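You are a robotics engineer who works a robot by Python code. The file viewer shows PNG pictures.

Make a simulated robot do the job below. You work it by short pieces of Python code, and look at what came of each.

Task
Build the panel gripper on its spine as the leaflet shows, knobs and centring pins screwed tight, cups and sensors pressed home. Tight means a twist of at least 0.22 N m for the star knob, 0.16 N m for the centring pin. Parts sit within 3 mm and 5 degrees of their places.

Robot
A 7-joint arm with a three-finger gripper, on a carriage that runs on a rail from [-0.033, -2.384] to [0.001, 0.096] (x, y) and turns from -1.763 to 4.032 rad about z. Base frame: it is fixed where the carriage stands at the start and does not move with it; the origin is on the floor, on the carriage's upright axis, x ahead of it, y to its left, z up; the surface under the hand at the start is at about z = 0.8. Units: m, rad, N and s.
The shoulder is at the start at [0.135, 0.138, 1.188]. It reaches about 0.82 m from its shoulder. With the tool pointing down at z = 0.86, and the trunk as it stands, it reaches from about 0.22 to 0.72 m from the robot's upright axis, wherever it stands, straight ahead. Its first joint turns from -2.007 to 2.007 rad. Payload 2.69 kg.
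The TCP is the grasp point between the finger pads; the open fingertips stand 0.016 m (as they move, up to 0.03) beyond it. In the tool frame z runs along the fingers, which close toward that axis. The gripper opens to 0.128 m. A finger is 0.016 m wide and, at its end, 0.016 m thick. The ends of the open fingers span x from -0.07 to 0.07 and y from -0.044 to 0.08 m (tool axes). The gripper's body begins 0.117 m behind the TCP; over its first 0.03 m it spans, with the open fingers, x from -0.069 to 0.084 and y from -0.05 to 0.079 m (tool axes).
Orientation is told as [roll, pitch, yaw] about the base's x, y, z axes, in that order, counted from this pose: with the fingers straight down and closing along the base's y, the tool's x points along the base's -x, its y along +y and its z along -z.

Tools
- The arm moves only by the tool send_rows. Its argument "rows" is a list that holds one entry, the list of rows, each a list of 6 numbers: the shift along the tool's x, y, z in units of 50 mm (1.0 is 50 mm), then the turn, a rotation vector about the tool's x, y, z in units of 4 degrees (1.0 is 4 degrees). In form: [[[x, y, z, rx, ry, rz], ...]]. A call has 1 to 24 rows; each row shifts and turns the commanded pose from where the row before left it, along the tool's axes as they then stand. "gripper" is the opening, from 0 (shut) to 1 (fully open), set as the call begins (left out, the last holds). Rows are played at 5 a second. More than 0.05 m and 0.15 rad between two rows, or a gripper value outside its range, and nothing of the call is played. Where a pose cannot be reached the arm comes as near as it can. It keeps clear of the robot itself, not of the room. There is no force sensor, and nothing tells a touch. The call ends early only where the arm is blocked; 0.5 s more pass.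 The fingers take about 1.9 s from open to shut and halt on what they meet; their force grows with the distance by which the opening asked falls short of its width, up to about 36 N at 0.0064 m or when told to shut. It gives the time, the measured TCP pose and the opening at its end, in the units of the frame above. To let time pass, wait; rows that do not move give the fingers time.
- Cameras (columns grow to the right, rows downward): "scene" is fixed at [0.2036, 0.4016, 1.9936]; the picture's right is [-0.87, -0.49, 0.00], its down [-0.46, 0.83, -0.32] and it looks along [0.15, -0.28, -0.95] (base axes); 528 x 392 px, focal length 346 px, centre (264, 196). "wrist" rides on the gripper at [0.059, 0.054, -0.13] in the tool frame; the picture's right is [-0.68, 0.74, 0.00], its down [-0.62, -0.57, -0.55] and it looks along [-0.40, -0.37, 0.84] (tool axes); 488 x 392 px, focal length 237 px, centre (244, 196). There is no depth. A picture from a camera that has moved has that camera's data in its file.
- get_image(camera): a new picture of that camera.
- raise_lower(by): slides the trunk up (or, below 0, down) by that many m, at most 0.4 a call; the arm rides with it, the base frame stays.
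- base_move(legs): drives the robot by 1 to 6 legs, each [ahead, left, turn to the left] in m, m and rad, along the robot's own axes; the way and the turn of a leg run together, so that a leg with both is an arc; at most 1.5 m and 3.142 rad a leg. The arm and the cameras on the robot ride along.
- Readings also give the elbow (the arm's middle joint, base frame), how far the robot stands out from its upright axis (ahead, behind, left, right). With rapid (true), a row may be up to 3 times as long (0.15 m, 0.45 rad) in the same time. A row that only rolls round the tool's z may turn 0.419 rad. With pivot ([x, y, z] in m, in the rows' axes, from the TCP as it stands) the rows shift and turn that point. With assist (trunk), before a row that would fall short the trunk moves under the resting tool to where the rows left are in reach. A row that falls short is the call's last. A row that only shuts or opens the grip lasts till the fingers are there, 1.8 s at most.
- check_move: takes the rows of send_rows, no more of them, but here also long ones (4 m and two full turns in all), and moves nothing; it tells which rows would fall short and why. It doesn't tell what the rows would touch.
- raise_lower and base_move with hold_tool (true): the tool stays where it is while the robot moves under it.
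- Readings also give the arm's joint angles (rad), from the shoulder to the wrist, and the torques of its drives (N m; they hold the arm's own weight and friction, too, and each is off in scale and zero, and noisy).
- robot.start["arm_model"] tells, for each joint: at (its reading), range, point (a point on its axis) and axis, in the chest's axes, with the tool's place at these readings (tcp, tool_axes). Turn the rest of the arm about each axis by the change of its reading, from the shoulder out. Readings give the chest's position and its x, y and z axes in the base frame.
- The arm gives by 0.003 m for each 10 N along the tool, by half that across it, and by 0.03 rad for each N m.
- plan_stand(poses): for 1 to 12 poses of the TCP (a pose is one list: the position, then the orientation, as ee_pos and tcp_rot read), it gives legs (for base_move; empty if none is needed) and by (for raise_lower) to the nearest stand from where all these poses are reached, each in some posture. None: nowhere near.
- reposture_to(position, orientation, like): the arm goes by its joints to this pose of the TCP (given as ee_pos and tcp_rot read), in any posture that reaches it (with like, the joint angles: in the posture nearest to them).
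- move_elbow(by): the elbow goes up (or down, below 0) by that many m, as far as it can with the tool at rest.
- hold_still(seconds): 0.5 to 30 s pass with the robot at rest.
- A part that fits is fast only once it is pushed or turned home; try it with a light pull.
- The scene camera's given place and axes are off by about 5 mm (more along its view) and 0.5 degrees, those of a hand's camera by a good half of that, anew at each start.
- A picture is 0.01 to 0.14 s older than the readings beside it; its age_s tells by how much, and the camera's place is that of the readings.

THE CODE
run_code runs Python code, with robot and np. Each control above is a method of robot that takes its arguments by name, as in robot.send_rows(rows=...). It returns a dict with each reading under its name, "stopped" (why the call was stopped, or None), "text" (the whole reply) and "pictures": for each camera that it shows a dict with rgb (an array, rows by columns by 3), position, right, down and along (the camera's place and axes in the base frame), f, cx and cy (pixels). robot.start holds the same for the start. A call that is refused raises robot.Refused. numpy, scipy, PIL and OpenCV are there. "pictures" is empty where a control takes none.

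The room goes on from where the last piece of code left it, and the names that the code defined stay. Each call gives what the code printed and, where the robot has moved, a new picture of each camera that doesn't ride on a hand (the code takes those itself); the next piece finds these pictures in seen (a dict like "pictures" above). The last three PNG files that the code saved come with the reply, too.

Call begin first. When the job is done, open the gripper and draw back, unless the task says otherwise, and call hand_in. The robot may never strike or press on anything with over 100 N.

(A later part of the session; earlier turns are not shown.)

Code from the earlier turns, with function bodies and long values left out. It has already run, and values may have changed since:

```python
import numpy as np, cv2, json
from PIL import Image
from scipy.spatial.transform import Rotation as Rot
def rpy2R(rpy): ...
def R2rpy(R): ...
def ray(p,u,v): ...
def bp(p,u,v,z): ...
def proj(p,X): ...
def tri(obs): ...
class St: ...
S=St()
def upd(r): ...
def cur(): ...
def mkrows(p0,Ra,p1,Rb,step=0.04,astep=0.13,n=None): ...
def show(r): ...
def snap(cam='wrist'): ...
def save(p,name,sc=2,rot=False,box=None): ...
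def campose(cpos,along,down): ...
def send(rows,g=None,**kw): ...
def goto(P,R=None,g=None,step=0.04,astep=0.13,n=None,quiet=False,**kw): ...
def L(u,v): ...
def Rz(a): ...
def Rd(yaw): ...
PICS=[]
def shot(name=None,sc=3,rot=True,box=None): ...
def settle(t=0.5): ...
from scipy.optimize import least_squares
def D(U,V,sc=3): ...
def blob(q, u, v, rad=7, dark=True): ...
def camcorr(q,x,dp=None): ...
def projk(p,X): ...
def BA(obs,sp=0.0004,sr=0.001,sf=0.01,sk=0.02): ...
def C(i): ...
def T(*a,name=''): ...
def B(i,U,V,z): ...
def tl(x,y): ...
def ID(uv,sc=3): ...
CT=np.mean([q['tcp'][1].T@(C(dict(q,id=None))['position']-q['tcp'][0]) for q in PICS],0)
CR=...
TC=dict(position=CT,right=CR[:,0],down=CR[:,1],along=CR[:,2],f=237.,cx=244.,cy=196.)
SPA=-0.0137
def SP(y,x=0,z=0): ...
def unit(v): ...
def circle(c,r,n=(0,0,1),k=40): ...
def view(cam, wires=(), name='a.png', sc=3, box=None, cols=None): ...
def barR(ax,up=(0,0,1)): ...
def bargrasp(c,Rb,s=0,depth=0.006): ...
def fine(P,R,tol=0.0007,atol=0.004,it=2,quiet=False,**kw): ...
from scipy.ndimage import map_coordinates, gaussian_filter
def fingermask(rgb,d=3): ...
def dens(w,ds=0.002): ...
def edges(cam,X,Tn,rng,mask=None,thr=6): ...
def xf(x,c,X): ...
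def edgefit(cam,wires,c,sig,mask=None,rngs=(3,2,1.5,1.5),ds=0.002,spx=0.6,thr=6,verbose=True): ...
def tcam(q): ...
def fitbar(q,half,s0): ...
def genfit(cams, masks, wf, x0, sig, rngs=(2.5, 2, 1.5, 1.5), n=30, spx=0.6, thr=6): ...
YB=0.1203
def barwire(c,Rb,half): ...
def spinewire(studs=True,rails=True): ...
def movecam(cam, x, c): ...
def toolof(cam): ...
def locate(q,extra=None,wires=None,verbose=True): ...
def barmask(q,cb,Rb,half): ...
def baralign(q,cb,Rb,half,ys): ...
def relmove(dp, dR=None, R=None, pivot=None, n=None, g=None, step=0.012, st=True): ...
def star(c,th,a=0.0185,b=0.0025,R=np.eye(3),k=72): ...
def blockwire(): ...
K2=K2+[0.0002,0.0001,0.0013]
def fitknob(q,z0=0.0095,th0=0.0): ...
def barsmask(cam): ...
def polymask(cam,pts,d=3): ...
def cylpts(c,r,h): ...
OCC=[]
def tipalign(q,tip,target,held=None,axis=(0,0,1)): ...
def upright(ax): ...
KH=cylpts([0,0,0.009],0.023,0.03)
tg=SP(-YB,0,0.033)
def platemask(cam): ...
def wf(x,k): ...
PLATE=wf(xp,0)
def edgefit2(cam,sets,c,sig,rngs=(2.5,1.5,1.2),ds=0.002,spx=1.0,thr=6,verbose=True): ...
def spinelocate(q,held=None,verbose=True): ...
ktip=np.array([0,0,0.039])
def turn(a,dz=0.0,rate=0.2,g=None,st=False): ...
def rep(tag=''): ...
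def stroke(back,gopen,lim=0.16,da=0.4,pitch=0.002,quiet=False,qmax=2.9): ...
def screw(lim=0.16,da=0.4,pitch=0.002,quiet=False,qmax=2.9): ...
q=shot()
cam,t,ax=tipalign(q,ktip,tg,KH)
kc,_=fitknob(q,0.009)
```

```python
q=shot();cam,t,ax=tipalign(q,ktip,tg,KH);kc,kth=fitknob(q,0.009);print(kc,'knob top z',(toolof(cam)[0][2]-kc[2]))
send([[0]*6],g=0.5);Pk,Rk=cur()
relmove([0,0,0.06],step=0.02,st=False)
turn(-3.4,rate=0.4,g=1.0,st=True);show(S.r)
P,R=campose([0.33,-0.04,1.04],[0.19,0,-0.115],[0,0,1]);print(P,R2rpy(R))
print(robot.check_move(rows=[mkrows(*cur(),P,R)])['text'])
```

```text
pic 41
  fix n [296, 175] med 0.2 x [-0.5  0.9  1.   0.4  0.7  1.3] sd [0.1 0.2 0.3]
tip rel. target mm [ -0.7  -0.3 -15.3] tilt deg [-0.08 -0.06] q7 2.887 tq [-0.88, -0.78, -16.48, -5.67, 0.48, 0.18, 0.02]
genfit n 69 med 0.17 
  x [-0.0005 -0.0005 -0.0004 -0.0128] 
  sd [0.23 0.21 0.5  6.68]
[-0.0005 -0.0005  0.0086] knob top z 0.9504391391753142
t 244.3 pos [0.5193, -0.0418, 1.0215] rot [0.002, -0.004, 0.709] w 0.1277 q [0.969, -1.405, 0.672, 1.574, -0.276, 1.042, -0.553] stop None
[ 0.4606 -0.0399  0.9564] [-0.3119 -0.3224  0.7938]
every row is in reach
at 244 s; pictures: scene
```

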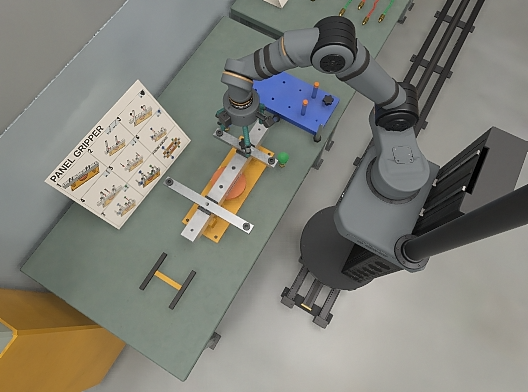

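```python
def handspheres(w):
    rho=w/2+0.008;zt=0.0234-(0.068-np.sqrt(0.068**2-(rho-0.031)**2));out=[]
    for a in np.radians([90,210,330]):
        e=np.array([np.cos(a),np.sin(a),0])
        for z in np.arange(0,0.07,0.005): out.append([*(e*rho+[0,0,zt-z]),0.008])
        for z in np.arange(0.028,0.07,0.007): out.append([*(e*(rho+0.006)+[0,0,zt-z]),0.012])
        for t in np.linspace(0,1,8): out.append([*(e*((rho+0.005)*(1-t)+0.036*t)+[0,0,(zt-0.07)*(1-t)-0.115*t]),0.015])
    for z in(-0.16,-0.2,-0.24): out.append([0,0,z,0.055])
    out.append([0.064,0.058,-0.145,0.03])
    return np.array(out)
OBST={}
def box(c,h,yaw=SPA): return('b',np.array(c,float),np.array(h,float),Rz(yaw))
def cap(a,b,r): return('c',np.array(a,float),np.array(b,float),r)
def vcyl(c,r,z0,z1): return('v',np.array(c[:2],float),r,z0,z1)
TZ=0.804
OBST.update(table=box([0.63,0.05,TZ-0.02],[0.33,0.65,0.02]),spine=box(SP(0,0,-0.024),[0.024,0.246,0.024]),plate=box(SP(0,0,-0.095),[0.075,0.2,0.005]),
 barL=box(SP(YB,0,0.0135),[0.168,0.015,0.0135]),barR=box(SP(-YB,0,0.0135),[0.123,0.015,0.0135]),block=box([0.502,-0.3615,0.817],[0.18,0.09,0.013]),
 knobR=vcyl(SP(-YB),0.022,0.92,0.953),knob2=vcyl(K2,0.022,0.83,0.86),sens1=vcyl([0.4255,-0.3146],0.008,0.83,0.913),sens2=vcyl([0.4243,-0.4049],0.008,0.83,0.913),
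 pin1=vcyl([0.3292,-0.2513],0.013,TZ,0.929),pin2=cap([0.5072,-0.167,0.881],[0.509,-0.2536,0.818],0.013),
 blue1=vcyl([0.6522,-0.118],0.026,TZ,0.886),blue2=vcyl([0.6143,-0.2536],0.026,TZ,0.886),green1=vcyl([0.3934,-0.0887],0.021,TZ,0.885),green2=vcyl([0.6763,-0.4816],0.021,TZ,0.885),
 leaflet=('b',np.array([0.835,0.198,0.937]),np.array([0.004,0.21,0.15]),Rz(-0.063)@Rot.from_euler('y',np.radians(30)).as_matrix()))
def sdist(o,X):
    if o[0]=='b':
        d=np.abs((X-o[1])@o[3])-o[2];return np.linalg.norm(np.maximum(d,0),axis=1)+np.minimum(d.max(1),0)
    if o[0]=='c':
        v=o[2]-o[1];t=np.clip((X-o[1])@v/(v@v),0,1);return np.linalg.norm(X-o[1]-np.outer(t,v),axis=1)-o[3]
    d=np.stack([np.linalg.norm(X[:,:2]-o[1],axis=1)-o[2],np.abs(X[:,2]-(o[3]+o[4])/2)-(o[4]-o[3])/2],1)
    return np.linalg.norm(np.maximum(d,0),axis=1)+np.minimum(d.max(1),0)
def clear(P,R,w,skip=(),extra=None,top=3):
    H=handspheres(w)
    if extra is not None: H=np.vstack([H,extra])
    X=P+H[:,:3]@R.T
    d=sorted((round(float((sdist(o,X)-H[:,3]).min())*1000,1),n) for n,o in OBST.items() if n not in skip)
    return d[:top]
def pathclear(P0,Ra,P1,Rb,w,skip=(),extra=None,n=25):
    rv=Rot.from_matrix(Ra.T@Rb).as_rotvec()
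    return min((clear(P0+(np.array(P1)-P0)*t,Ra@Rot.from_rotvec(rv*t).as_matrix(),w,skip,extra,1)[0],round(t,2)) for t in np.linspace(0,1,n))
a_=unit([0.19,0,-0.09]);P,R=campose(SP(-YB,0,0.03)-0.24*a_,a_,[0,0,1]);print(P,R2rpy(R),clear(P,R,0.128),pathclear(*cur(),P,R,0.128))
ck=robot.check_move(rows=[mkrows(*cur(),P,R)])['text'];print(ck)
if ck.startswith('every') and pathclear(*cur(),P,R,0.128)[0][0]>8:
    goto(P,R,step=0.02);settle();q=shot();view(C(q),[],sc=8,box=(190,160,300,250))
```

```text
[ 0.4406 -0.0406  0.9652] [-0.3905 -0.3929  0.8214] [(28.6, 'barR'), (32.5, 'knobR'), (55.5, 'green1')] ((28.6, 'barR'), np.float64(1.0))
every row is in reach
t 246.0 pos [0.4394, -0.0406, 0.9662] rot [-0.389, -0.392, 0.824] w 0.1277 q [1.63, -2.323, 0.674, 2.124, -1.937, 0.405, 1.621] stop None
   err [-1.2  0.   1. ] [0.02 0.09 0.18]
pic 42
at 247 s; pictures: scene, a.png
```

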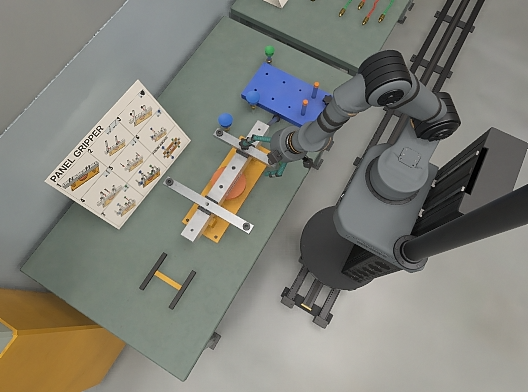

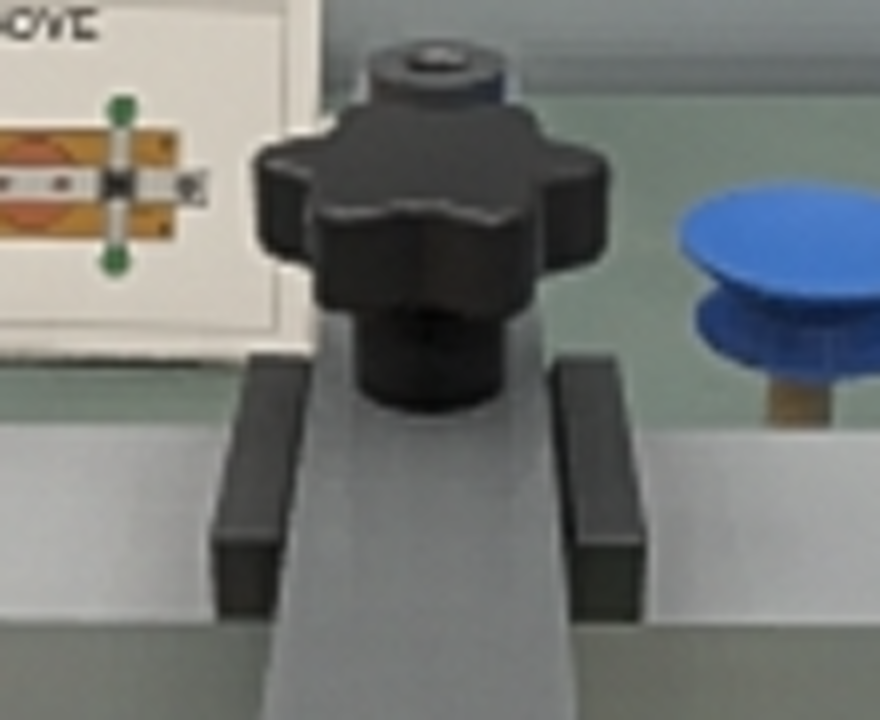

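```python
cam=spinelocate(q)
def Ucrop(U,V,sc,box): return (488-(box[0]+U/sc),392-(box[1]+V/sc))
uv=Ucrop(430,411,8,(190,160,300,250))
for dz in(0,0.001,0.002): print(dz,(np.array([488,392])-proj(cam,SP(-YB,-0.009,0.02+dz))-[190,160])*8)
Pst=SP(-YB,0,0)
goto([Pst[0],Pst[1],1.03],Rd(0.74),step=0.02);
yaw_now=R2rpy(Rk)[2]+np.radians(300);print(yaw_now)
fine([Pst[0],Pst[1],1.0],Rd(yaw_now),g=0.48,it=1)
q=shot();cam,t,ax=tipalign(q,[0,0,0],SP(-YB,0,0.060))
view(cam,[],sc=4,box=(170,150,320,300))
```

```text
fix n [268, 171] med 0.1 x [-1.8  0.6  0.8  0.1  0.3  0.8] sd [0.2 0.2 0.2]
0 [429.5627 417.3362]
0.001 [429.5507 410.2201]
0.002 [429.5387 403.0783]
t 248.4 pos [0.5201, -0.0411, 1.0266] rot [0.001, 0.001, 0.739] w 0.1277 q [0.41, -0.74, 0.436, 1.965, -0.225, 0.864, -0.635] stop None
   err [ 0.9 -0.4 -3.4] [ 0.    0.08 -0.06]
2.5469877559829888
t 253.0 pos [0.5173, -0.041, 1.0003] rot [0.002, -0.004, 2.547] w 0.0617 q [0.524, -0.89, 0.529, 1.937, -0.201, 0.792, -2.389] stop None
   err [-1.9 -0.3  0.3] [0.03 0.25 0.  ]
pic 43
  fix n [385, 218] med 0.2 x [-0.8  0.   0.9 -0.3  0.5  0.3] sd [0.1 0.2 0.3]
tip rel. target mm [-1.5  1.7 37.2] tilt deg [-0.39  0.1 ] q7 -2.389 tq [0.26, 0.18, -12.17, -4.82, -0.03, 0.0, -0.04]
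at 253 s; pictures: scene, a.png
```

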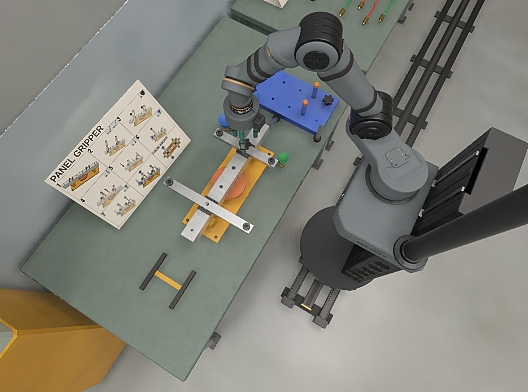

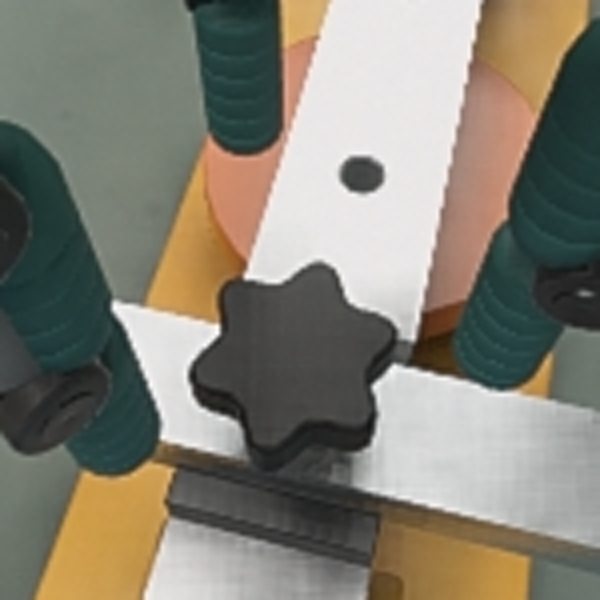

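```python
relmove(SP(-YB,0,0.059)-t,upright(ax),pivot=t,step=0.012)
send([[0]*6],g=0.0);settle();rep()
hit=screw(da=0.1,pitch=0.0013,quiet=True,lim=0.14)
settle();rep()
```

```text
pos [0.5196, -0.0412, 0.9613] yaw 2.546 w 0.0382 q7 -2.33 tq [0.5, 0.21, -12.76, -4.33, -0.06, -0.06, -0.03] 
torques [0.03, -0.04, -0.02, -0.02, 0.0, -0.04, -0.05, 0.04, 0.04, 0.02, 0.05, -0.04, 0.01, 0.02, 0.0, 0.08, 0.06, 0.02, 0.07, -0.01, 0.04, 0.02, 0.02, 0.01, 0.03, 0.04, 0.03, -0.03, 0.03, 0.02, 0.05, 0.01, 0.05, 0.05, 0.05, 0.03, 0.13, 0.03, 0.15]
limit pos [0.5195, -0.0415, 0.9611] yaw -1.347 w 0.0382 q7 1.47 tq [-2.15, -0.72, -12.52, -5.58, 0.43, -0.68, 0.15] 
 pos [0.5195, -0.0415, 0.9611] yaw -1.349 w 0.0382 q7 1.471 tq [-2.11, -1.1, -12.52, -5.35, 0.45, -0.86, 0.11]
at 277 s; pictures: scene
```

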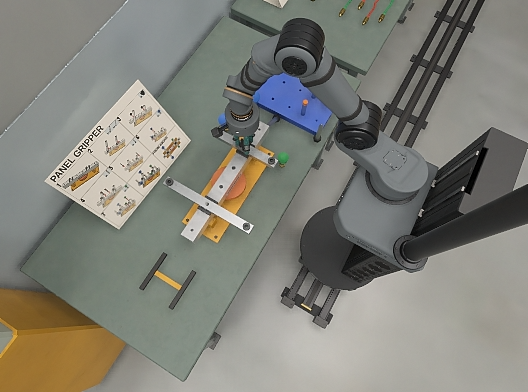

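```python
def tq7(n=3):
    L=[S.r['joint torques'][6]]
    for i in range(n-1): settle();L.append(S.r['joint torques'][6])
    return float(np.mean(L))
for i in range(14):
    turn(0.05);a=tq7(2);rep(f'{a:.2f}')
    if a>0.40 or S.r.get('stopped'): break
q=shot();print(fitknob(q,0.011))
```

```text
0.12 pos [0.5195, -0.0415, 0.9611] yaw -1.399 w 0.0382 q7 1.518 tq [-1.46, -0.53, -12.44, -4.9, 0.49, -0.45, 0.14] 
0.12 pos [0.5195, -0.0415, 0.9611] yaw -1.454 w 0.0382 q7 1.571 tq [-1.26, -0.74, -12.06, -4.75, 0.42, -0.47, 0.14] 
0.15 pos [0.5195, -0.0416, 0.9611] yaw -1.497 w 0.0382 q7 1.611 tq [-1.17, -0.78, -12.19, -4.73, 0.54, -0.46, 0.14] 
0.15 pos [0.5195, -0.0416, 0.9611] yaw -1.546 w 0.0382 q7 1.655 tq [-0.71, -0.07, -12.23, -5.14, 0.31, -0.54, 0.13] 
0.17 pos [0.5195, -0.0415, 0.9611] yaw -1.594 w 0.0382 q7 1.705 tq [-1.27, -0.04, -12.44, -4.77, 0.36, -0.52, 0.18] 
0.19 pos [0.5196, -0.0416, 0.9611] yaw -1.646 w 0.0382 q7 1.751 tq [-0.51, 0.16, -12.19, -5.01, 0.25, -0.53, 0.19] 
0.20 pos [0.5196, -0.0416, 0.9611] yaw -1.694 w 0.0382 q7 1.799 tq [-1.22, -0.35, -12.2, -4.73, 0.47, -0.28, 0.16] 
0.23 pos [0.5196, -0.0416, 0.9611] yaw -1.743 w 0.0382 q7 1.843 tq [-1.04, -0.21, -12.43, -5.66, 0.35, -0.86, 0.19] 
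0.19 pos [0.5196, -0.0416, 0.9611] yaw -1.799 w 0.0382 q7 1.897 tq [-0.63, 0.0, -12.13, -5.05, 0.27, -0.59, 0.16] 
0.21 pos [0.5196, -0.0415, 0.9611] yaw -1.847 w 0.0382 q7 1.944 tq [-0.77, -0.13, -12.1, -5.21, 0.28, -0.45, 0.18] 
0.22 pos [0.5195, -0.0416, 0.9611] yaw -1.895 w 0.0382 q7 1.99 tq [-1.77, -0.67, -12.16, -5.33, 0.62, -0.78, 0.22] 
0.27 pos [0.5196, -0.0416, 0.9611] yaw -1.943 w 0.0382 q7 2.032 tq [-0.49, 0.18, -12.12, -5.15, 0.26, -0.56, 0.22] 
0.23 pos [0.5196, -0.0416, 0.961] yaw -2.001 w 0.0382 q7 2.117 tq [-0.38, 0.12, -12.26, -5.3, 0.23, -0.68, 0.22] 
0.29 pos [0.5196, -0.0416, 0.961] yaw -2.048 w 0.0382 q7 2.164 tq [-1.52, -0.59, -12.22, -5.07, 0.56, -0.43, 0.24] 
pic 44
genfit n 50 med 0.2 
  x [-0.0007 -0.0004 -0.0008 -0.005 ] 
  sd [ 0.3   0.27  0.59 10.05]
(array([-0.0007, -0.0004,  0.0102]), np.float64(-0.005013219158628763))
at 291 s; pictures: scene
```

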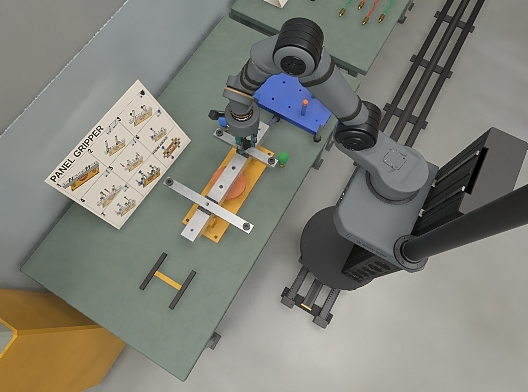

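```python
for i in range(14):
    if S.r['joint angles'][6]>2.9: break
    turn(0.05);a=tq7(2);rep(f'{a:.2f}')
    if a>0.38 or S.r.get('stopped'): break
print(tq7(6))
q=shot();print(fitknob(q,0.011))
```

```text
0.30 pos [0.5196, -0.0416, 0.961] yaw -2.096 w 0.0382 q7 2.208 tq [-1.13, -0.18, -12.82, -5.97, 0.4, -0.98, 0.24] 
0.31 pos [0.5196, -0.0416, 0.961] yaw -2.142 w 0.0382 q7 2.253 tq [-1.77, -0.57, -12.62, -5.68, 0.63, -0.8, 0.28] 
0.33 pos [0.5196, -0.0416, 0.961] yaw -2.193 w 0.0382 q7 2.302 tq [-1.44, -0.32, -12.42, -5.84, 0.63, -0.75, 0.31] 
0.33 pos [0.5196, -0.0416, 0.961] yaw -2.241 w 0.0382 q7 2.346 tq [-1.33, -0.09, -12.49, -5.76, 0.29, -0.87, 0.26] 
0.34 pos [0.5196, -0.0416, 0.961] yaw -2.287 w 0.0382 q7 2.391 tq [-0.61, 0.22, -12.91, -5.34, 0.37, -0.54, 0.27] 
0.35 pos [0.5196, -0.0416, 0.961] yaw -2.341 w 0.0382 q7 2.44 tq [-0.7, 0.13, -13.24, -5.4, 0.42, -0.52, 0.3] 
0.37 pos [0.5196, -0.0416, 0.961] yaw -2.39 w 0.0382 q7 2.489 tq [-0.99, -0.11, -13.33, -6.13, 0.36, -0.94, 0.3] 
0.39 pos [0.5196, -0.0416, 0.961] yaw -2.438 w 0.0382 q7 2.534 tq [-1.84, -0.52, -12.53, -5.46, 0.65, -0.78, 0.29] 
0.17333333333333334
pic 45
genfit n 63 med 0.15 
  x [-0.0006 -0.0004 -0.0009 -0.0202] 
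  sd [0.22 0.21 0.51 7.29]
(array([-0.0006, -0.0004,  0.0101]), np.float64(-0.02020089709709531))
at 301 s; pictures: scene
```

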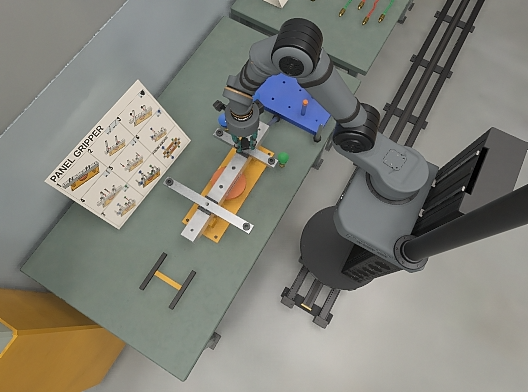

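```python
send([[0]*6],g=0.47);relmove([0,0,0.06],step=0.02)
OCC.append(cylpts(SP(-YB,0,0.02),0.023,0.031))
Rk=Rd(np.radians(-30.7))
print(pathclear(*cur(),K2+[0,0,0.13],Rk,0.06),pathclear(K2+[0,0,0.13],Rk,K2+[0,0,0.0105],Rk,0.058))
goto(K2+[0,0,0.13],Rk,g=0.45,quiet=True);settle()
fine(K2+[0,0,0.055],Rk,step=0.025,it=0)
q=shot();cam=C(q)
x=genfit([cam],[fingermask(q['rgb'],3)],lambda x,k:[star(K2+x[:3],x[3],0.0191,0.0028,k=144)],[0,0,0,0.511],[.002,.002,.0004,.1],rngs=(2.5,1.5,1.2))
view(cam,[star(K2+x[:3],x[3],0.0191,0.0028)],sc=4,box=(150,140,340,300))
```

```text
((32.9, 'knobR'), np.float64(0.12)) ((7.0, 'knob2'), np.float64(0.92))
t 309.9 pos [0.3659, -0.4056, 0.9134] rot [-0.002, -0.006, -0.535] w 0.0572 q [1.176, -0.564, 0.684, 2.206, -0.077, 0.286, -0.141] stop None
   err [ 1.6 -0.4 -1.4] [-0.27 -0.24  0.05]
pic 46
genfit n 121 med 0.11 
  x [-0.      0.0002 -0.0002  0.5089] 
  sd [0.09 0.19 0.35 6.12]
at 310 s; pictures: scene, a.png
```

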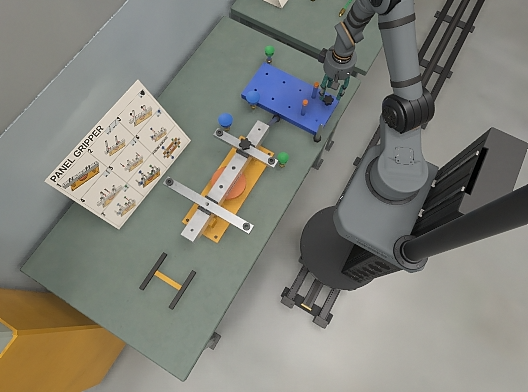

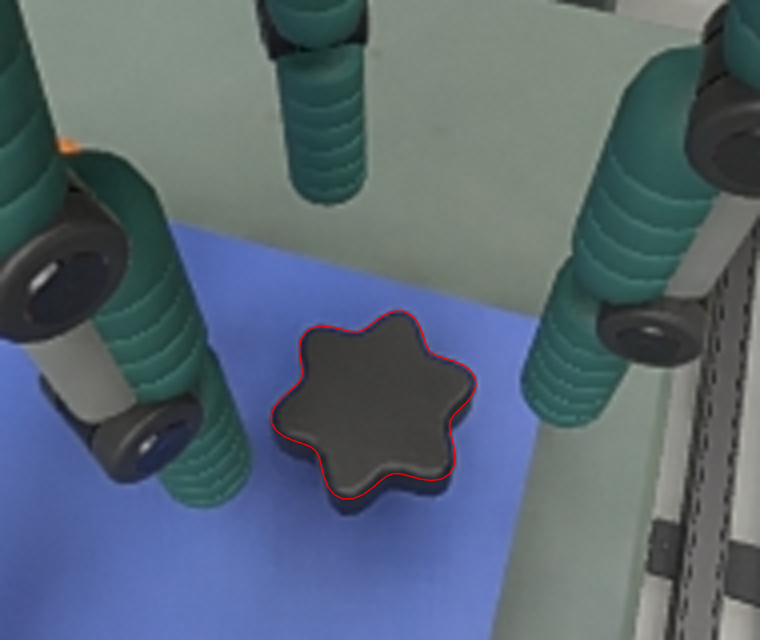

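```python
p,R=toolof(cam)
relmove(K2+x[:3]+[0,0,0.0100]-p,Rk@R.T,step=0.012)
send([[0]*6],g=0.33);send([[0]*6],g=0.0);settle();rep()
assert 0.036<S.r['grip_width']<0.041
relmove([0,0,0.02],step=0.005,st=False);relmove([0,0,0.125],step=0.025);rep()
del OBST['knob2']
tg=SP(YB,0,0.033)
goto([tg[0],tg[1],1.02],Rd(1.5),quiet=True);settle();rep()
yw=1.5+2.8+S.r['joint angles'][6];print(yw)
fine([tg[0],tg[1],0.985],Rd(yw),it=0)
q=shot();kc,_=fitknob(q,0.011);print(kc)
cam,t,ax=tipalign(q,ktip,tg,KH)
view(cam,spinewire()+PLATE+[t],sc=2)
```

```text
pos [0.3632, -0.4036, 0.8691] yaw -0.534 w 0.0378 q7 -0.126 tq [0.07, 0.15, -11.48, -0.92, -0.02, 0.48, -0.02] 
 pos [0.3634, -0.4012, 1.0135] yaw -0.534 w 0.0378 q7 -0.271 tq [0.33, 0.34, -10.26, -4.47, -0.02, 0.02, -0.02] 
 pos [0.5223, 0.2005, 1.0203] yaw 1.498 w 0.0378 q7 -1.051 tq [-0.08, 0.4, -14.98, -5.78, -0.09, 0.07, -0.03] 
3.2489999999999997
t 325.8 pos [0.5239, 0.1997, 0.9863] rot [0.0, 0.003, -3.031] w 0.0378 q [0.087, -0.857, 0.78, 1.484, -0.276, 1.023, -2.752] stop None
   err [ 1.5 -0.2  1.3] [ 0.02 -0.17  0.18]
pic 47
genfit n 71 med 0.13 
  x [-0.0005 -0.0008 -0.0017 -0.0098] 
  sd [0.22 0.21 0.51 6.42]
[-0.0005 -0.0008  0.0093]
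  fix n [230, 150] med 0.16 x [ 0.6 -1.2  0.6 -0.4 -0.3 -0.3] sd [0.1 0.3 0.3]
tip rel. target mm [ 0.   0.8 10.7] tilt deg [ 0.2  -0.08] q7 -2.752 tq [0.12, 0.25, -15.25, -5.33, -0.05, -0.04, -0.01]
at 326 s; pictures: scene, a.png
```

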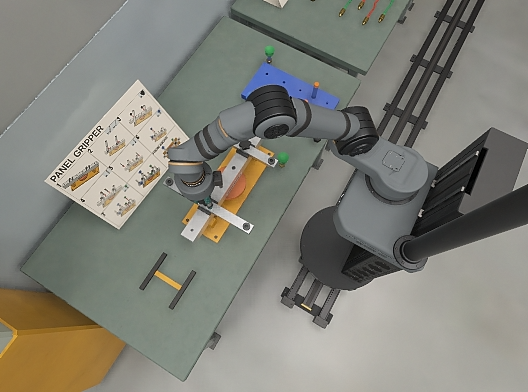

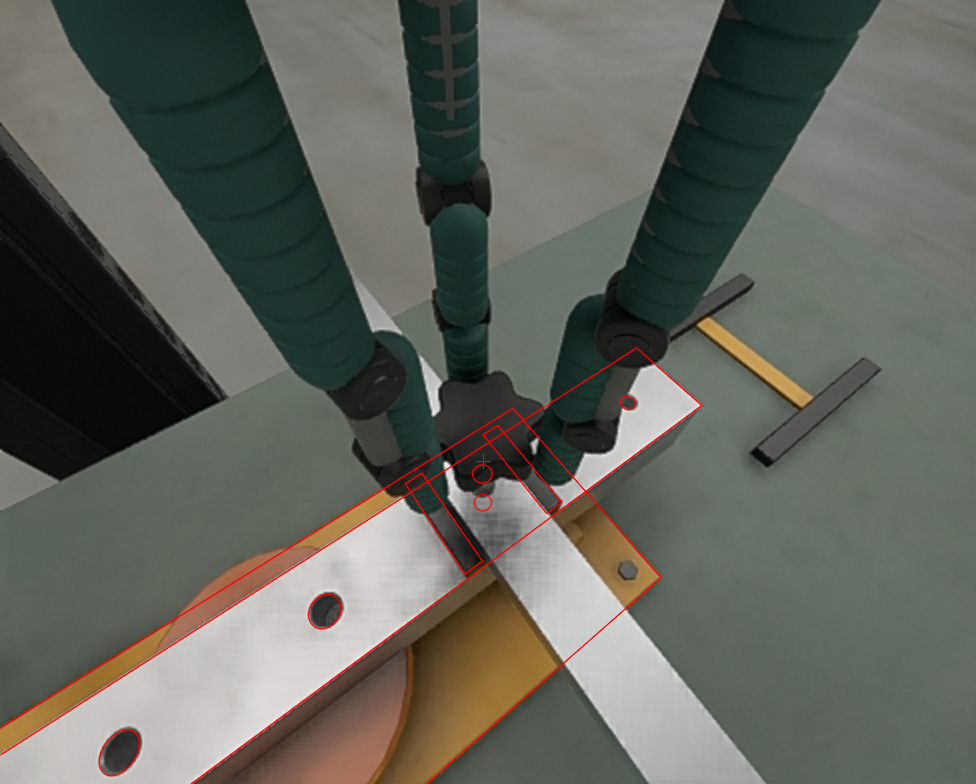

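```python
ktip=np.array([0,0,0.0368])
def centre(tip,tg,h,held,tol=0.0005,n=3,axis=(0,0,1)):
    q=shot();cam,t,ax=tipalign(q,tip,tg,held,axis)
    for i in range(n):
        if np.linalg.norm((t-tg)[:2])<tol and abs(t[2]-tg[2]-h)<0.002 and np.linalg.norm(ax[:2])<0.008: break
        relmove(tg+[0,0,h]-t,upright(ax) if np.linalg.norm(ax[:2])>0.005 else None,pivot=t,step=0.006)
        q=shot();cam,t,ax=tipalign(q,tip,tg,held,axis)
    return q,cam,t,ax
q,cam,t,ax=centre(ktip,tg,0.003,KH)
tq0=S.r['joint torques'][2]
relmove(tg+[0,0,-0.003]-t,step=0.003);q=shot();cam,t,ax=tipalign(q,ktip,tg,KH)
for i in range(6):
    if S.r['joint torques'][2]-tq0>1.8: break
    relmove([0,0,-0.0015],step=0.003);q=shot();cam,t,ax=tipalign(q,ktip,tg,KH)
```

```text
pic 48
  fix n [230, 150] med 0.16 x [ 0.7 -1.2  0.6 -0.4 -0.3 -0.3] sd [0.1 0.3 0.3]
tip rel. target mm [ 0.   0.8 12.9] tilt deg [ 0.2  -0.08] q7 -2.752 tq [0.12, 0.25, -15.25, -5.33, -0.05, -0.04, -0.01]
pic 49
  fix n [223, 144] med 0.16 x [ 0.1 -1.2  0.6 -0.4  0.  -0.3] sd [0.1 0.3 0.3]
tip rel. target mm [-0.2  0.4  2.5] tilt deg [ 0.16 -0.08] q7 -2.742 tq [0.38, 0.06, -15.66, -5.42, -0.07, -0.02, -0.01]
pic 50
  fix n [209, 138] med 0.13 x [-0.3 -1.3  0.8 -0.6 -0.2 -0.3] sd [0.1 0.3 0.3]
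tip rel. target mm [ 0.1 -0.9 -2.4] tilt deg [0.16 0.06] q7 -2.738 tq [0.65, 0.62, -15.63, -5.53, -0.2, -0.05, -0.03]
pic 51
  fix n [210, 139] med 0.16 x [ 0.1  0.   0.8  0.1 -0.1  0.6] sd [0.1 0.3 0.3]
tip rel. target mm [ 0.1 -0.6 -3.7] tilt deg [0.09 0.03] q7 -2.737 tq [0.19, 0.36, -15.38, -5.34, -0.13, -0.04, -0.01]
pic 52
  fix n [217, 140] med 0.16 x [ 1.3 -0.3  1.2 -0.2 -0.2 -0.1] sd [0.1 0.3 0.3]
tip rel. target mm [ 0.1 -0.6 -5.3] tilt deg [0.13 0.02] q7 -2.735 tq [0.12, 0.4, -15.34, -5.23, -0.1, 0.01, -0.04]
pic 53
  fix n [211, 134] med 0.17 x [-0.2 -0.7  0.5 -0.3 -0.2 -0.2] sd [0.1 0.3 0.3]
tip rel. target mm [-0.2 -0.  -7.1] tilt deg [0.17 0.03] q7 -2.733 tq [0.77, 0.62, -15.46, -5.2, -0.24, -0.01, -0.04]
pic 54
  fix n [210, 136] med 0.13 x [-0.5 -1.2  1.5 -0.6  0.2 -0.4] sd [0.1 0.3 0.3]
tip rel. target mm [-0.2  0.1 -7.6] tilt deg [0.17 0.04] q7 -2.731 tq [1.69, 1.34, -14.16, -4.38, -0.54, 0.0, -0.04]
pic 55
  fix n [212, 136] med 0.16 x [-0.5 -1.1  1.4 -0.5  0.4 -0.5] sd [0.1 0.3 0.3]
tip rel. target mm [-0.2  0.1 -7.6] tilt deg [0.18 0.04] q7 -2.731 tq [1.39, 1.5, -13.3, -4.24, -0.49, 0.01, -0.03]
at 333 s; pictures: scene
```

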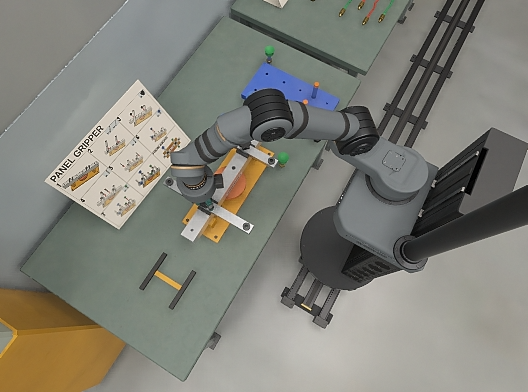

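```python
hit=screw(lim=0.17,da=0.4,pitch=0.0016,quiet=True)
q=shot();cam,t,ax=tipalign(q,ktip,tg,KH)
def restroke(centre_xy,z,gopen,back,**kw):
    send([[0]*6],g=gopen);settle()
    turn(-back,rate=0.4,st=True)
    q=shot();cam,t,ax=tipalign(q,[0,0,0],np.array([centre_xy[0],centre_xy[1],z]),HELD)
    relmove(np.array([centre_xy[0],centre_xy[1],z])-t,upright(ax) if np.linalg.norm(ax[:2])>0.006 else None,pivot=t)
    send([[0]*6],g=0.0);settle();rep('gripped')
    return screw(**kw)
HELD=KH
for k in range(4):
    if hit: break
    hit=restroke(tg,0.964-0.001*k,0.45,np.radians(300),lim=0.17,da=0.3,pitch=0.0013,quiet=True)
```

```text
torques [0.04, 0.01, 0.04, 0.03, 0.03, 0.01, 0.03, 0.01, 0.0, 0.03, -0.01, 0.04, -0.03, -0.01]
end pos [0.523, 0.1974, 0.9636] yaw -2.347 w 0.0382 q7 2.85 tq [1.24, 1.72, -11.14, -3.64, -0.45, -0.11, -0.01] 
pic 56
  fix n [286, 162] med 0.19 x [ 0.1 -1.1  0.8 -0.9  0.1 -0.9] sd [0.1 0.2 0.3]
tip rel. target mm [-0.4  0.1 -9.2] tilt deg [0.05 0.  ] q7 2.85 tq [1.24, 1.72, -11.14, -3.64, -0.45, -0.11, -0.01]
pic 57
  fix n [155, 102] med 0.22 x [ 0.1 -0.3 -0.5 -0.2 -0.1  0.8] sd [0.1 0.3 0.3]
tip rel. target mm [-0.1 -1.2 -4.1] tilt deg [ 0.29 -0.04] q7 -2.353 tq [0.27, 0.41, -15.59, -5.22, -0.07, -0.05, 0.04]
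gripped pos [0.5236, 0.199, 0.9653] yaw 2.885 w 0.0385 q7 -2.354 tq [0.25, 0.26, -15.56, -5.4, -0.05, -0.03, -0.03] 
torques [0.04, 0.03, 0.03, 0.0, 0.03, 0.0, -0.1, -0.04, -0.06, 0.0, 0.02, 0.01, -0.04, 0.01, 0.03, 0.02, 0.05]
end pos [0.5234, 0.1978, 0.9634] yaw -2.21 w 0.0385 q7 2.709 tq [0.45, 1.03, -14.87, -4.72, -0.22, -0.16, 0.05] 
pic 58
  fix n [159, 116] med 0.2 x [-0.4 -0.6  1.6 -0.2 -0.3  0.4] sd [0.1 0.2 0.3]
tip rel. target mm [0.3 0.1 0.7] tilt deg [ 0.38 -0.15] q7 -2.503 tq [0.19, 0.36, -15.32, -5.33, -0.07, -0.01, 0.01]
gripped pos [0.5224, 0.1987, 0.9628] yaw 3.027 w 0.0386 q7 -2.512 tq [0.37, 0.41, -15.08, -5.26, -0.07, -0.01, -0.03] 
torques [-0.07, 0.02, -0.11, 0.03, -0.07, -0.01, -0.09, -0.01, -0.09, 0.05, 0.06, 0.05, 0.02, 0.04, 0.04, 0.03, 0.02, 0.01]
end pos [0.5219, 0.1986, 0.9611] yaw -2.372 w 0.0386 q7 2.866 tq [-0.18, 1.18, -19.27, -7.8, -0.18, -0.78, 0.01] 
pic 59
  fix n [152, 102] med 0.24 x [ 0.3 -1.   0.3 -0.2 -0.4  0.7] sd [0.1 0.3 0.3]
tip rel. target mm [-0.2 -0.6  0.3] tilt deg [-0.21  0.3 ] q7 -2.353 tq [0.2, 0.34, -15.64, -5.19, -0.01, -0.04, 0.04]
gripped pos [0.5225, 0.1982, 0.9621] yaw 2.871 w 0.0379 q7 -2.339 tq [0.6, 0.95, -15.28, -5.53, -0.14, 0.11, -0.09] 
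torques [0.01, 0.03, -0.05, 0.03, 0.03, 0.03, 0.02, -0.02, 0.05, 0.05, 0.05, 0.03, 0.04, 0.06, -0.01, 0.04, 0.02]
end pos [0.5232, 0.1985, 0.9611] yaw -2.233 w 0.0387 q7 2.737 tq [0.32, 0.79, -20.71, -8.3, -0.18, -0.86, 0.02] 
pic 60
  fix n [161, 111] med 0.14 x [-0.9 -0.1  1.2  0.2  0.1  0.8] sd [0.1 0.2 0.3]
tip rel. target mm [0.1 0.8 0.8] tilt deg [-0.03 -0.15] q7 -2.482 tq [0.2, 0.19, -15.52, -5.21, -0.03, -0.08, 0.02]
gripped pos [0.5223, 0.1977, 0.9629] yaw 3.004 w 0.0377 q7 -2.485 tq [-0.05, 0.63, -14.93, -5.28, -0.05, 0.25, -0.1] 
torques [-0.06, 0.01, 0.01, 0.03, 0.01, 0.04, 0.06, 0.02, 0.02, 0.04, 0.06, 0.03, 0.1, 0.14, 0.21]
limit pos [0.5235, 0.199, 0.961] yaw -1.486 w 0.0387 q7 1.991 tq [1.74, 2.12, -16.39, -5.27, -0.56, -0.13, 0.21]
at 431 s; pictures: scene
```

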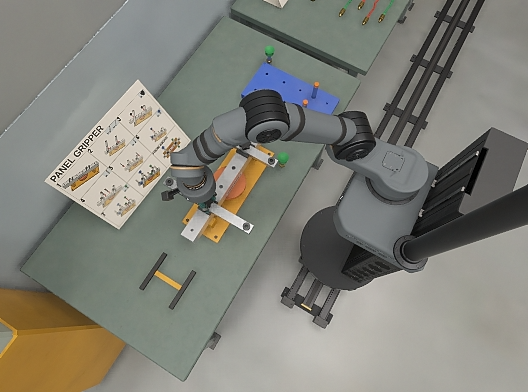

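```python
def tighten(goal,da=0.05,qmax=2.93,nmax=30):
    L=[]
    for i in range(nmax):
        if S.r['joint angles'][6]+da>qmax: break
        turn(da);L.append(S.r['joint torques'][6])
        if S.r.get('stopped') or (len(L)>1 and min(L[-2:])>=goal) or L[-1]>goal+0.12: break
    print(L);rep()
    return L
L=tighten(0.44)
q=shot();print(fitknob(q,0.011))
```

```text
[0.26, 0.25, 0.3, 0.34, 0.33, 0.33, 0.33, 0.38, 0.35, 0.4, 0.4, 0.23, 0.41, 0.4, 0.31, 0.48, 0.52]
 pos [0.5225, 0.197, 0.9613] yaw -2.327 w 0.0387 q7 2.831 tq [0.21, 1.29, -18.65, -7.11, 0.28, -0.15, 0.52] 
pic 61
genfit n 62 med 0.15 
  x [-0.0006 -0.0005 -0.0002 -0.0207] 
  sd [0.23 0.22 0.52 8.42]
(array([-0.0006, -0.0005,  0.0108]), np.float64(-0.02066643015262306))
at 441 s; pictures: scene
```

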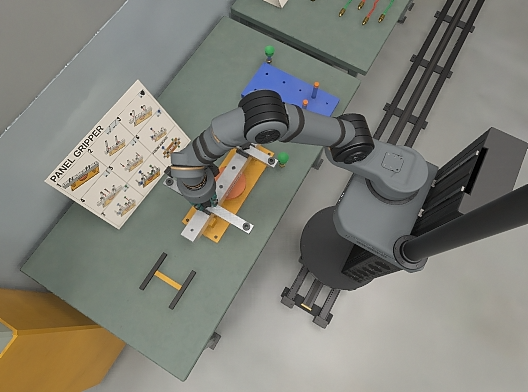

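```python
send([[0]*6],g=0.47);relmove([0,0,0.07],step=0.02)
OCC.append(cylpts(SP(YB,0,0.02),0.023,0.031));OBST['knobL']=vcyl(SP(YB),0.022,0.92,0.953)
S1=np.array([0.4255,-0.3146,0.912]);S2=np.array([0.4243,-0.4049,0.912])
turn(-3.0,rate=0.4,st=True)
Rs=Rd(0.74)
print(pathclear(*cur(),S1+[0,0,0.11],Rs,0.06))
goto(S1+[0,0,0.11],Rs,g=0.3,quiet=True);settle()
fine(S1+[0,0,0.045],Rs,step=0.025,it=0)
q=shot();cam=C(q)
def senswire(top,r=0.0075,L=0.082,cam=None,ax=(0,0,-1)):
    ax=unit(ax);o=[circle(top,r,ax)]
    if cam is not None: o+=sil(cam,top,top+ax*L,r)
    return o
def sil(cam,a,b,r):
    ax=unit(b-a);v=cam['position']-a;v=v-ax*(v@ax);d=np.linalg.norm(v);v/=d;n=np.cross(ax,v);c_=r/d;s_=np.sqrt(1-c_*c_)
    return [np.array([a,b])+r*(v*c_+k*n*s_) for k in(-1,1)]
view(cam,senswire(S1,cam=cam)+senswire(S2,cam=cam),sc=4,box=(120,120,420,340))
```

```text
((43.2, 'knobR'), np.float64(0.5))
t 452.1 pos [0.4253, -0.3139, 0.9571] rot [-0.001, -0.001, 0.746] w 0.0385 q [1.049, -0.74, 0.545, 2.199, -0.12, 0.459, -1.168] stop None
   err [-0.2  0.7  0.1] [-0.   -0.08  0.34]
pic 62
at 452 s; pictures: scene, a.png
```

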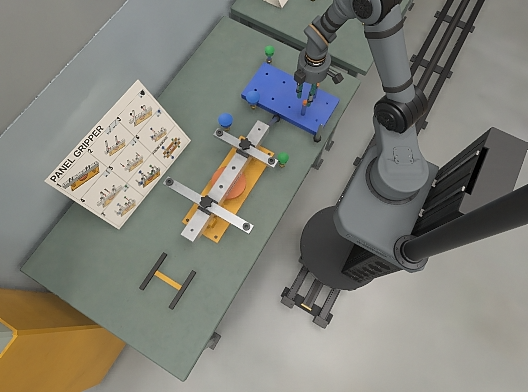

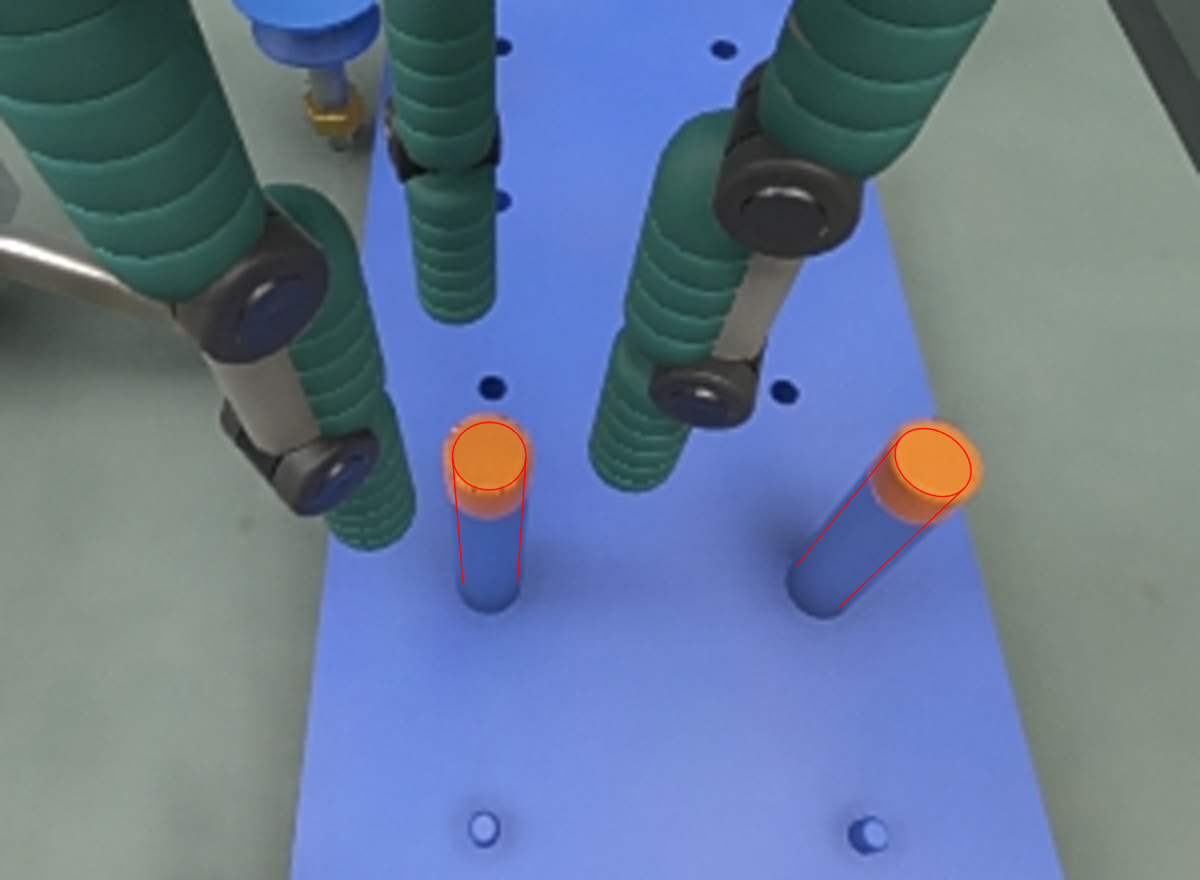

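```python
p,R=toolof(cam)
relmove(S1+[0,0,-0.012]-p,Rs@R.T,step=0.012)
send([[0]*6],g=0.2);send([[0]*6],g=0.0);settle();rep()
qa=shot()
relmove([0,0,0.012],step=0.004);rep()
relmove([0,0,0.015],step=0.005);rep()
relmove([0,0,0.04],step=0.012);rep()
q=shot()
a=view(tcam(qa),[],None,sc=5,box=(190,150,300,310));b=view(tcam(q),[],None,sc=5,box=(190,150,300,310))
Image.fromarray(np.hstack([a,b])).save('a.png')
view(seen['scene'],[],'b.png',sc=1) if False else None
```

```text
pos [0.4278, -0.3155, 0.8999] yaw 0.736 w 0.018 q7 -1.105 tq [0.1, 0.11, -12.47, -2.85, -0.02, -0.02, -0.05] 
pic 63
 pos [0.4262, -0.3146, 0.9114] yaw 0.736 w 0.018 q7 -1.114 tq [0.52, 0.19, -12.36, -2.8, -0.01, -0.06, -0.02] 
 pos [0.428, -0.3151, 0.926] yaw 0.736 w 0.018 q7 -1.127 tq [0.38, 0.28, -12.0, -3.2, -0.01, -0.06, -0.01] 
 pos [0.4257, -0.3142, 0.9647] yaw 0.736 w 0.018 q7 -1.176 tq [0.32, 0.19, -11.38, -3.82, -0.06, 0.03, -0.01] 
pic 64
at 461 s; pictures: scene, a.png
```

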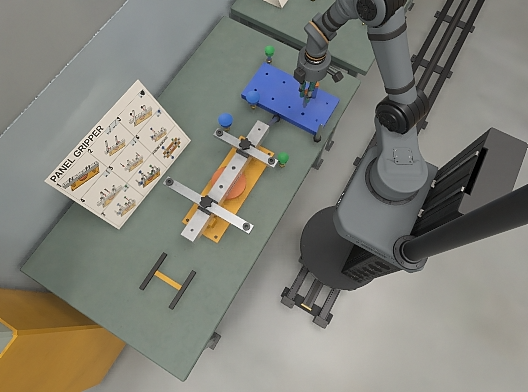

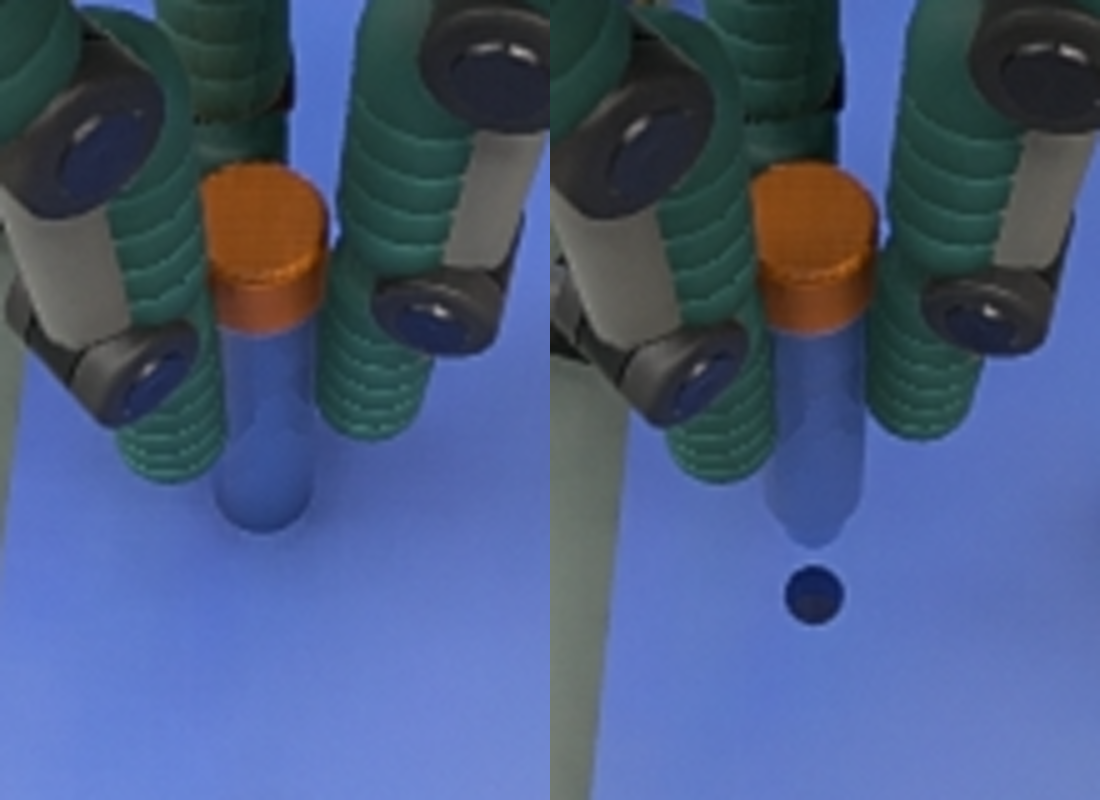

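```python
del OBST['sens1']
box_=(190,150,300,310)
def axisz(uv,r):
    # depth on the tool axis at which a circle of radius r has its near edge at this pixel
    v=unit(CT*[1,1,0]);o=least_squares(lambda z:proj(TC,v*r+[0,0,z[0]])[1]-uv[1],[0.05]);return o.x[0],(proj(TC,v*r+[0,0,o.x[0]])-uv).round(1)
print('body end',axisz(Ucrop(263,533,5,box_),0.009),'plug end',axisz(Ucrop(814-550,548,5,box_),0.006),axisz(Ucrop(814-550,548,5,box_),0.005),'top',axisz(Ucrop(262,161,5,box_),-0.009))
relmove([0,0,0.10],step=0.025,st=False)
tg=SP(-0.04)
goto(tg+[0,0,0.165],Rs,quiet=True);settle()
fine(tg+[0,0,0.105],Rs,step=0.02,it=0)
SH=cylpts([0,0,-0.012],0.01,0.1);stip=np.array([0,0,0.088])
q=shot();cam,t,ax=tipalign(q,stip,tg,SH)
p,R=toolof(cam)
held=[circle([0,0,-0.012],0.009),circle([0,0,0.070],0.009),circle(stip,0.006)]
view(cam,[p+w@R.T for w in held]+spinewire(),sc=6,box=(180,160,320,310))
```

```text
body end (np.float64(0.07247332575000107), array([0.3, 0. ])) plug end (np.float64(0.08931526241473381), array([0.5, 0. ])) (np.float64(0.09227128223232363), array([0.5, 0. ])) top (np.float64(-0.012398766602781969), array([1.2, 0. ]))
t 467.3 pos [0.5224, 0.0383, 1.0074] rot [-0.004, -0.001, 0.735] w 0.0171 q [0.403, -0.934, 0.564, 1.819, -0.239, 0.883, -0.429] stop None
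   err [ 2.1 -1.3  0. ] [-0.13 -0.2  -0.29]
pic 65
  fix n [297, 211] med 0.13 x [-1.6  0.3  1.4 -0.1  0.9  0.2] sd [0.1 0.2 0.3]
tip rel. target mm [ 2.1 -3.6 17.1] tilt deg [ 0.21 -0.23] q7 -0.429 tq [0.02, 0.4, -13.08, -5.56, -0.02, 0.03, -0.03]
at 467 s; pictures: scene, a.png
```

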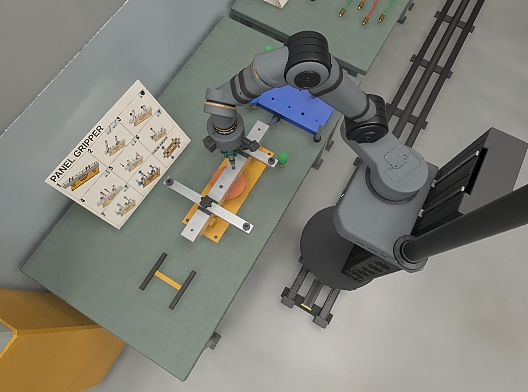

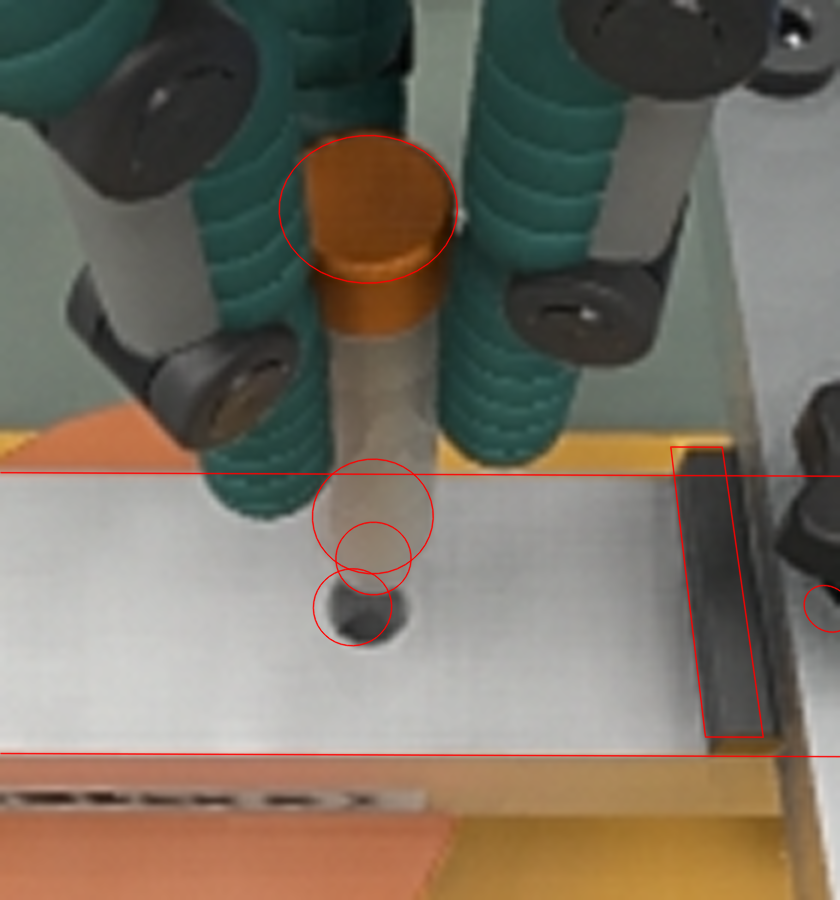

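```python
def camavg(q):
    cam=C(dict(q,id=None));p,R=toolof(cam);p2,R2=q['tcp']
    p=(p+p2)/2;R=Rot.from_matrix([R,R2]).mean().as_matrix();Rc=R@CR
    return dict(cam,position=p+R@CT,right=Rc[:,0],down=Rc[:,1],along=Rc[:,2])
def coarse(cam,sets,rad=0.004,st=0.0005):
    img=gaussian_filter(cam['rgb'].astype(np.float32),(0.5,0.5,0));Xs=[];Ns=[]
    for wires,m in sets:
        for w in wires:
            X,Tn=dens(w,0.002 if len(w)<8 else 0.001);P=proj(cam,X);ok=(P[:,0]>6)&(P[:,0]<482)&(P[:,1]>6)&(P[:,1]<386)&((X-cam['position'])@cam['along']>0.03)
            ok&=~m[np.clip(P[:,1].astype(int),0,391),np.clip(P[:,0].astype(int),0,487)]
            t=proj(cam,X+Tn*1e-4)-P;t/=np.linalg.norm(t,axis=1,keepdims=True)+1e-12
            Xs.append(X[ok]);Ns.append(np.stack([-t[:,1],t[:,0]],1)[ok])
    X=np.vstack(Xs);N=np.vstack(Ns);best=[]
    smp=lambda Q:np.stack([map_coordinates(img[...,c],[Q[:,1]-.5,Q[:,0]-.5],order=1,mode='nearest') for c in range(3)],-1)
    for dx in np.arange(-rad,rad+1e-6,st):
        for dy in np.arange(-rad,rad+1e-6,st):
            P=proj(cam,X+[dx,dy,0]);g=np.linalg.norm(smp(P+0.7*N)-smp(P-0.7*N),axis=1)
            best.append((np.sqrt(g).mean(),dx,dy))
    return np.array([max(best)[1],max(best)[2],0,0,0,0])
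def spinelocate(q,held=None,verbose=True):
    cam=camavg(q);m=barsmask(cam)|fingermask(q['rgb'],4)
    for o_ in OCC: m|=polymask(cam,o_,2)
    if held is not None: m|=polymask(tcam(q),held,3)
    sw=[w for w in spinewire(False) if len(w)<8];c=q['tcp'][0]
    holes=[circle(SP(s_*.04),.0066) for s_ in(-1,1)]+[circle(SP(s_*.215),.0046) for s_ in(-1,1)]
    sets=[(sw+holes,m),(PLATE,m|platemask(cam))]
    if BARW:
        m2=fingermask(q['rgb'],4)
        for o_ in OCC: m2|=polymask(cam,o_,2)
        if held is not None: m2|=polymask(tcam(q),held,3)
        sets.append((BARW,m2))
    x0=coarse(cam,sets);cam=movecam(cam,x0,c)
    x=edgefit2(cam,sets,c,[0.0008]*3+[0.001]*3,rngs=(2,1.5,1.2),verbose=False)
    if verbose: print('  fix',np.round((x0+x)*1000,1))
    return movecam(cam,x,c)
BARW=[]
print((toolof(C(q))[0]-q['tcp'][0])*1000)
cam,t,ax=tipalign(q,stip,tg,SH);p,R=toolof(cam)
a=view(cam,[p+w@R.T for w in held]+spinewire(),None,sc=8,box=(215,200,275,280))
b=view(cam,[],None,sc=8,box=(215,200,275,280));b=np.clip((b.astype(float)-110)*2.5+110,0,255).astype(np.uint8)
c=view(tcam(PICS[64]),[],None,sc=8,box=(215,200,275,280));c=np.clip((c.astype(float)-[80,110,190])*4+128,0,255).astype(np.uint8)
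Image.fromarray(np.hstack([a,b,c])).save('a.png')
```

```text
[-1.9127 -1.6337  1.4704]
  fix [-0.7 -1.2  0.6  0.3  0.6  0.6]
tip rel. target mm [ 2.2 -1.3 17.1] tilt deg [ 0.21 -0.2 ] q7 -0.429 tq [0.02, 0.4, -13.08, -5.56, -0.02, 0.03, -0.03]
at 467 s; pictures: a.png
```

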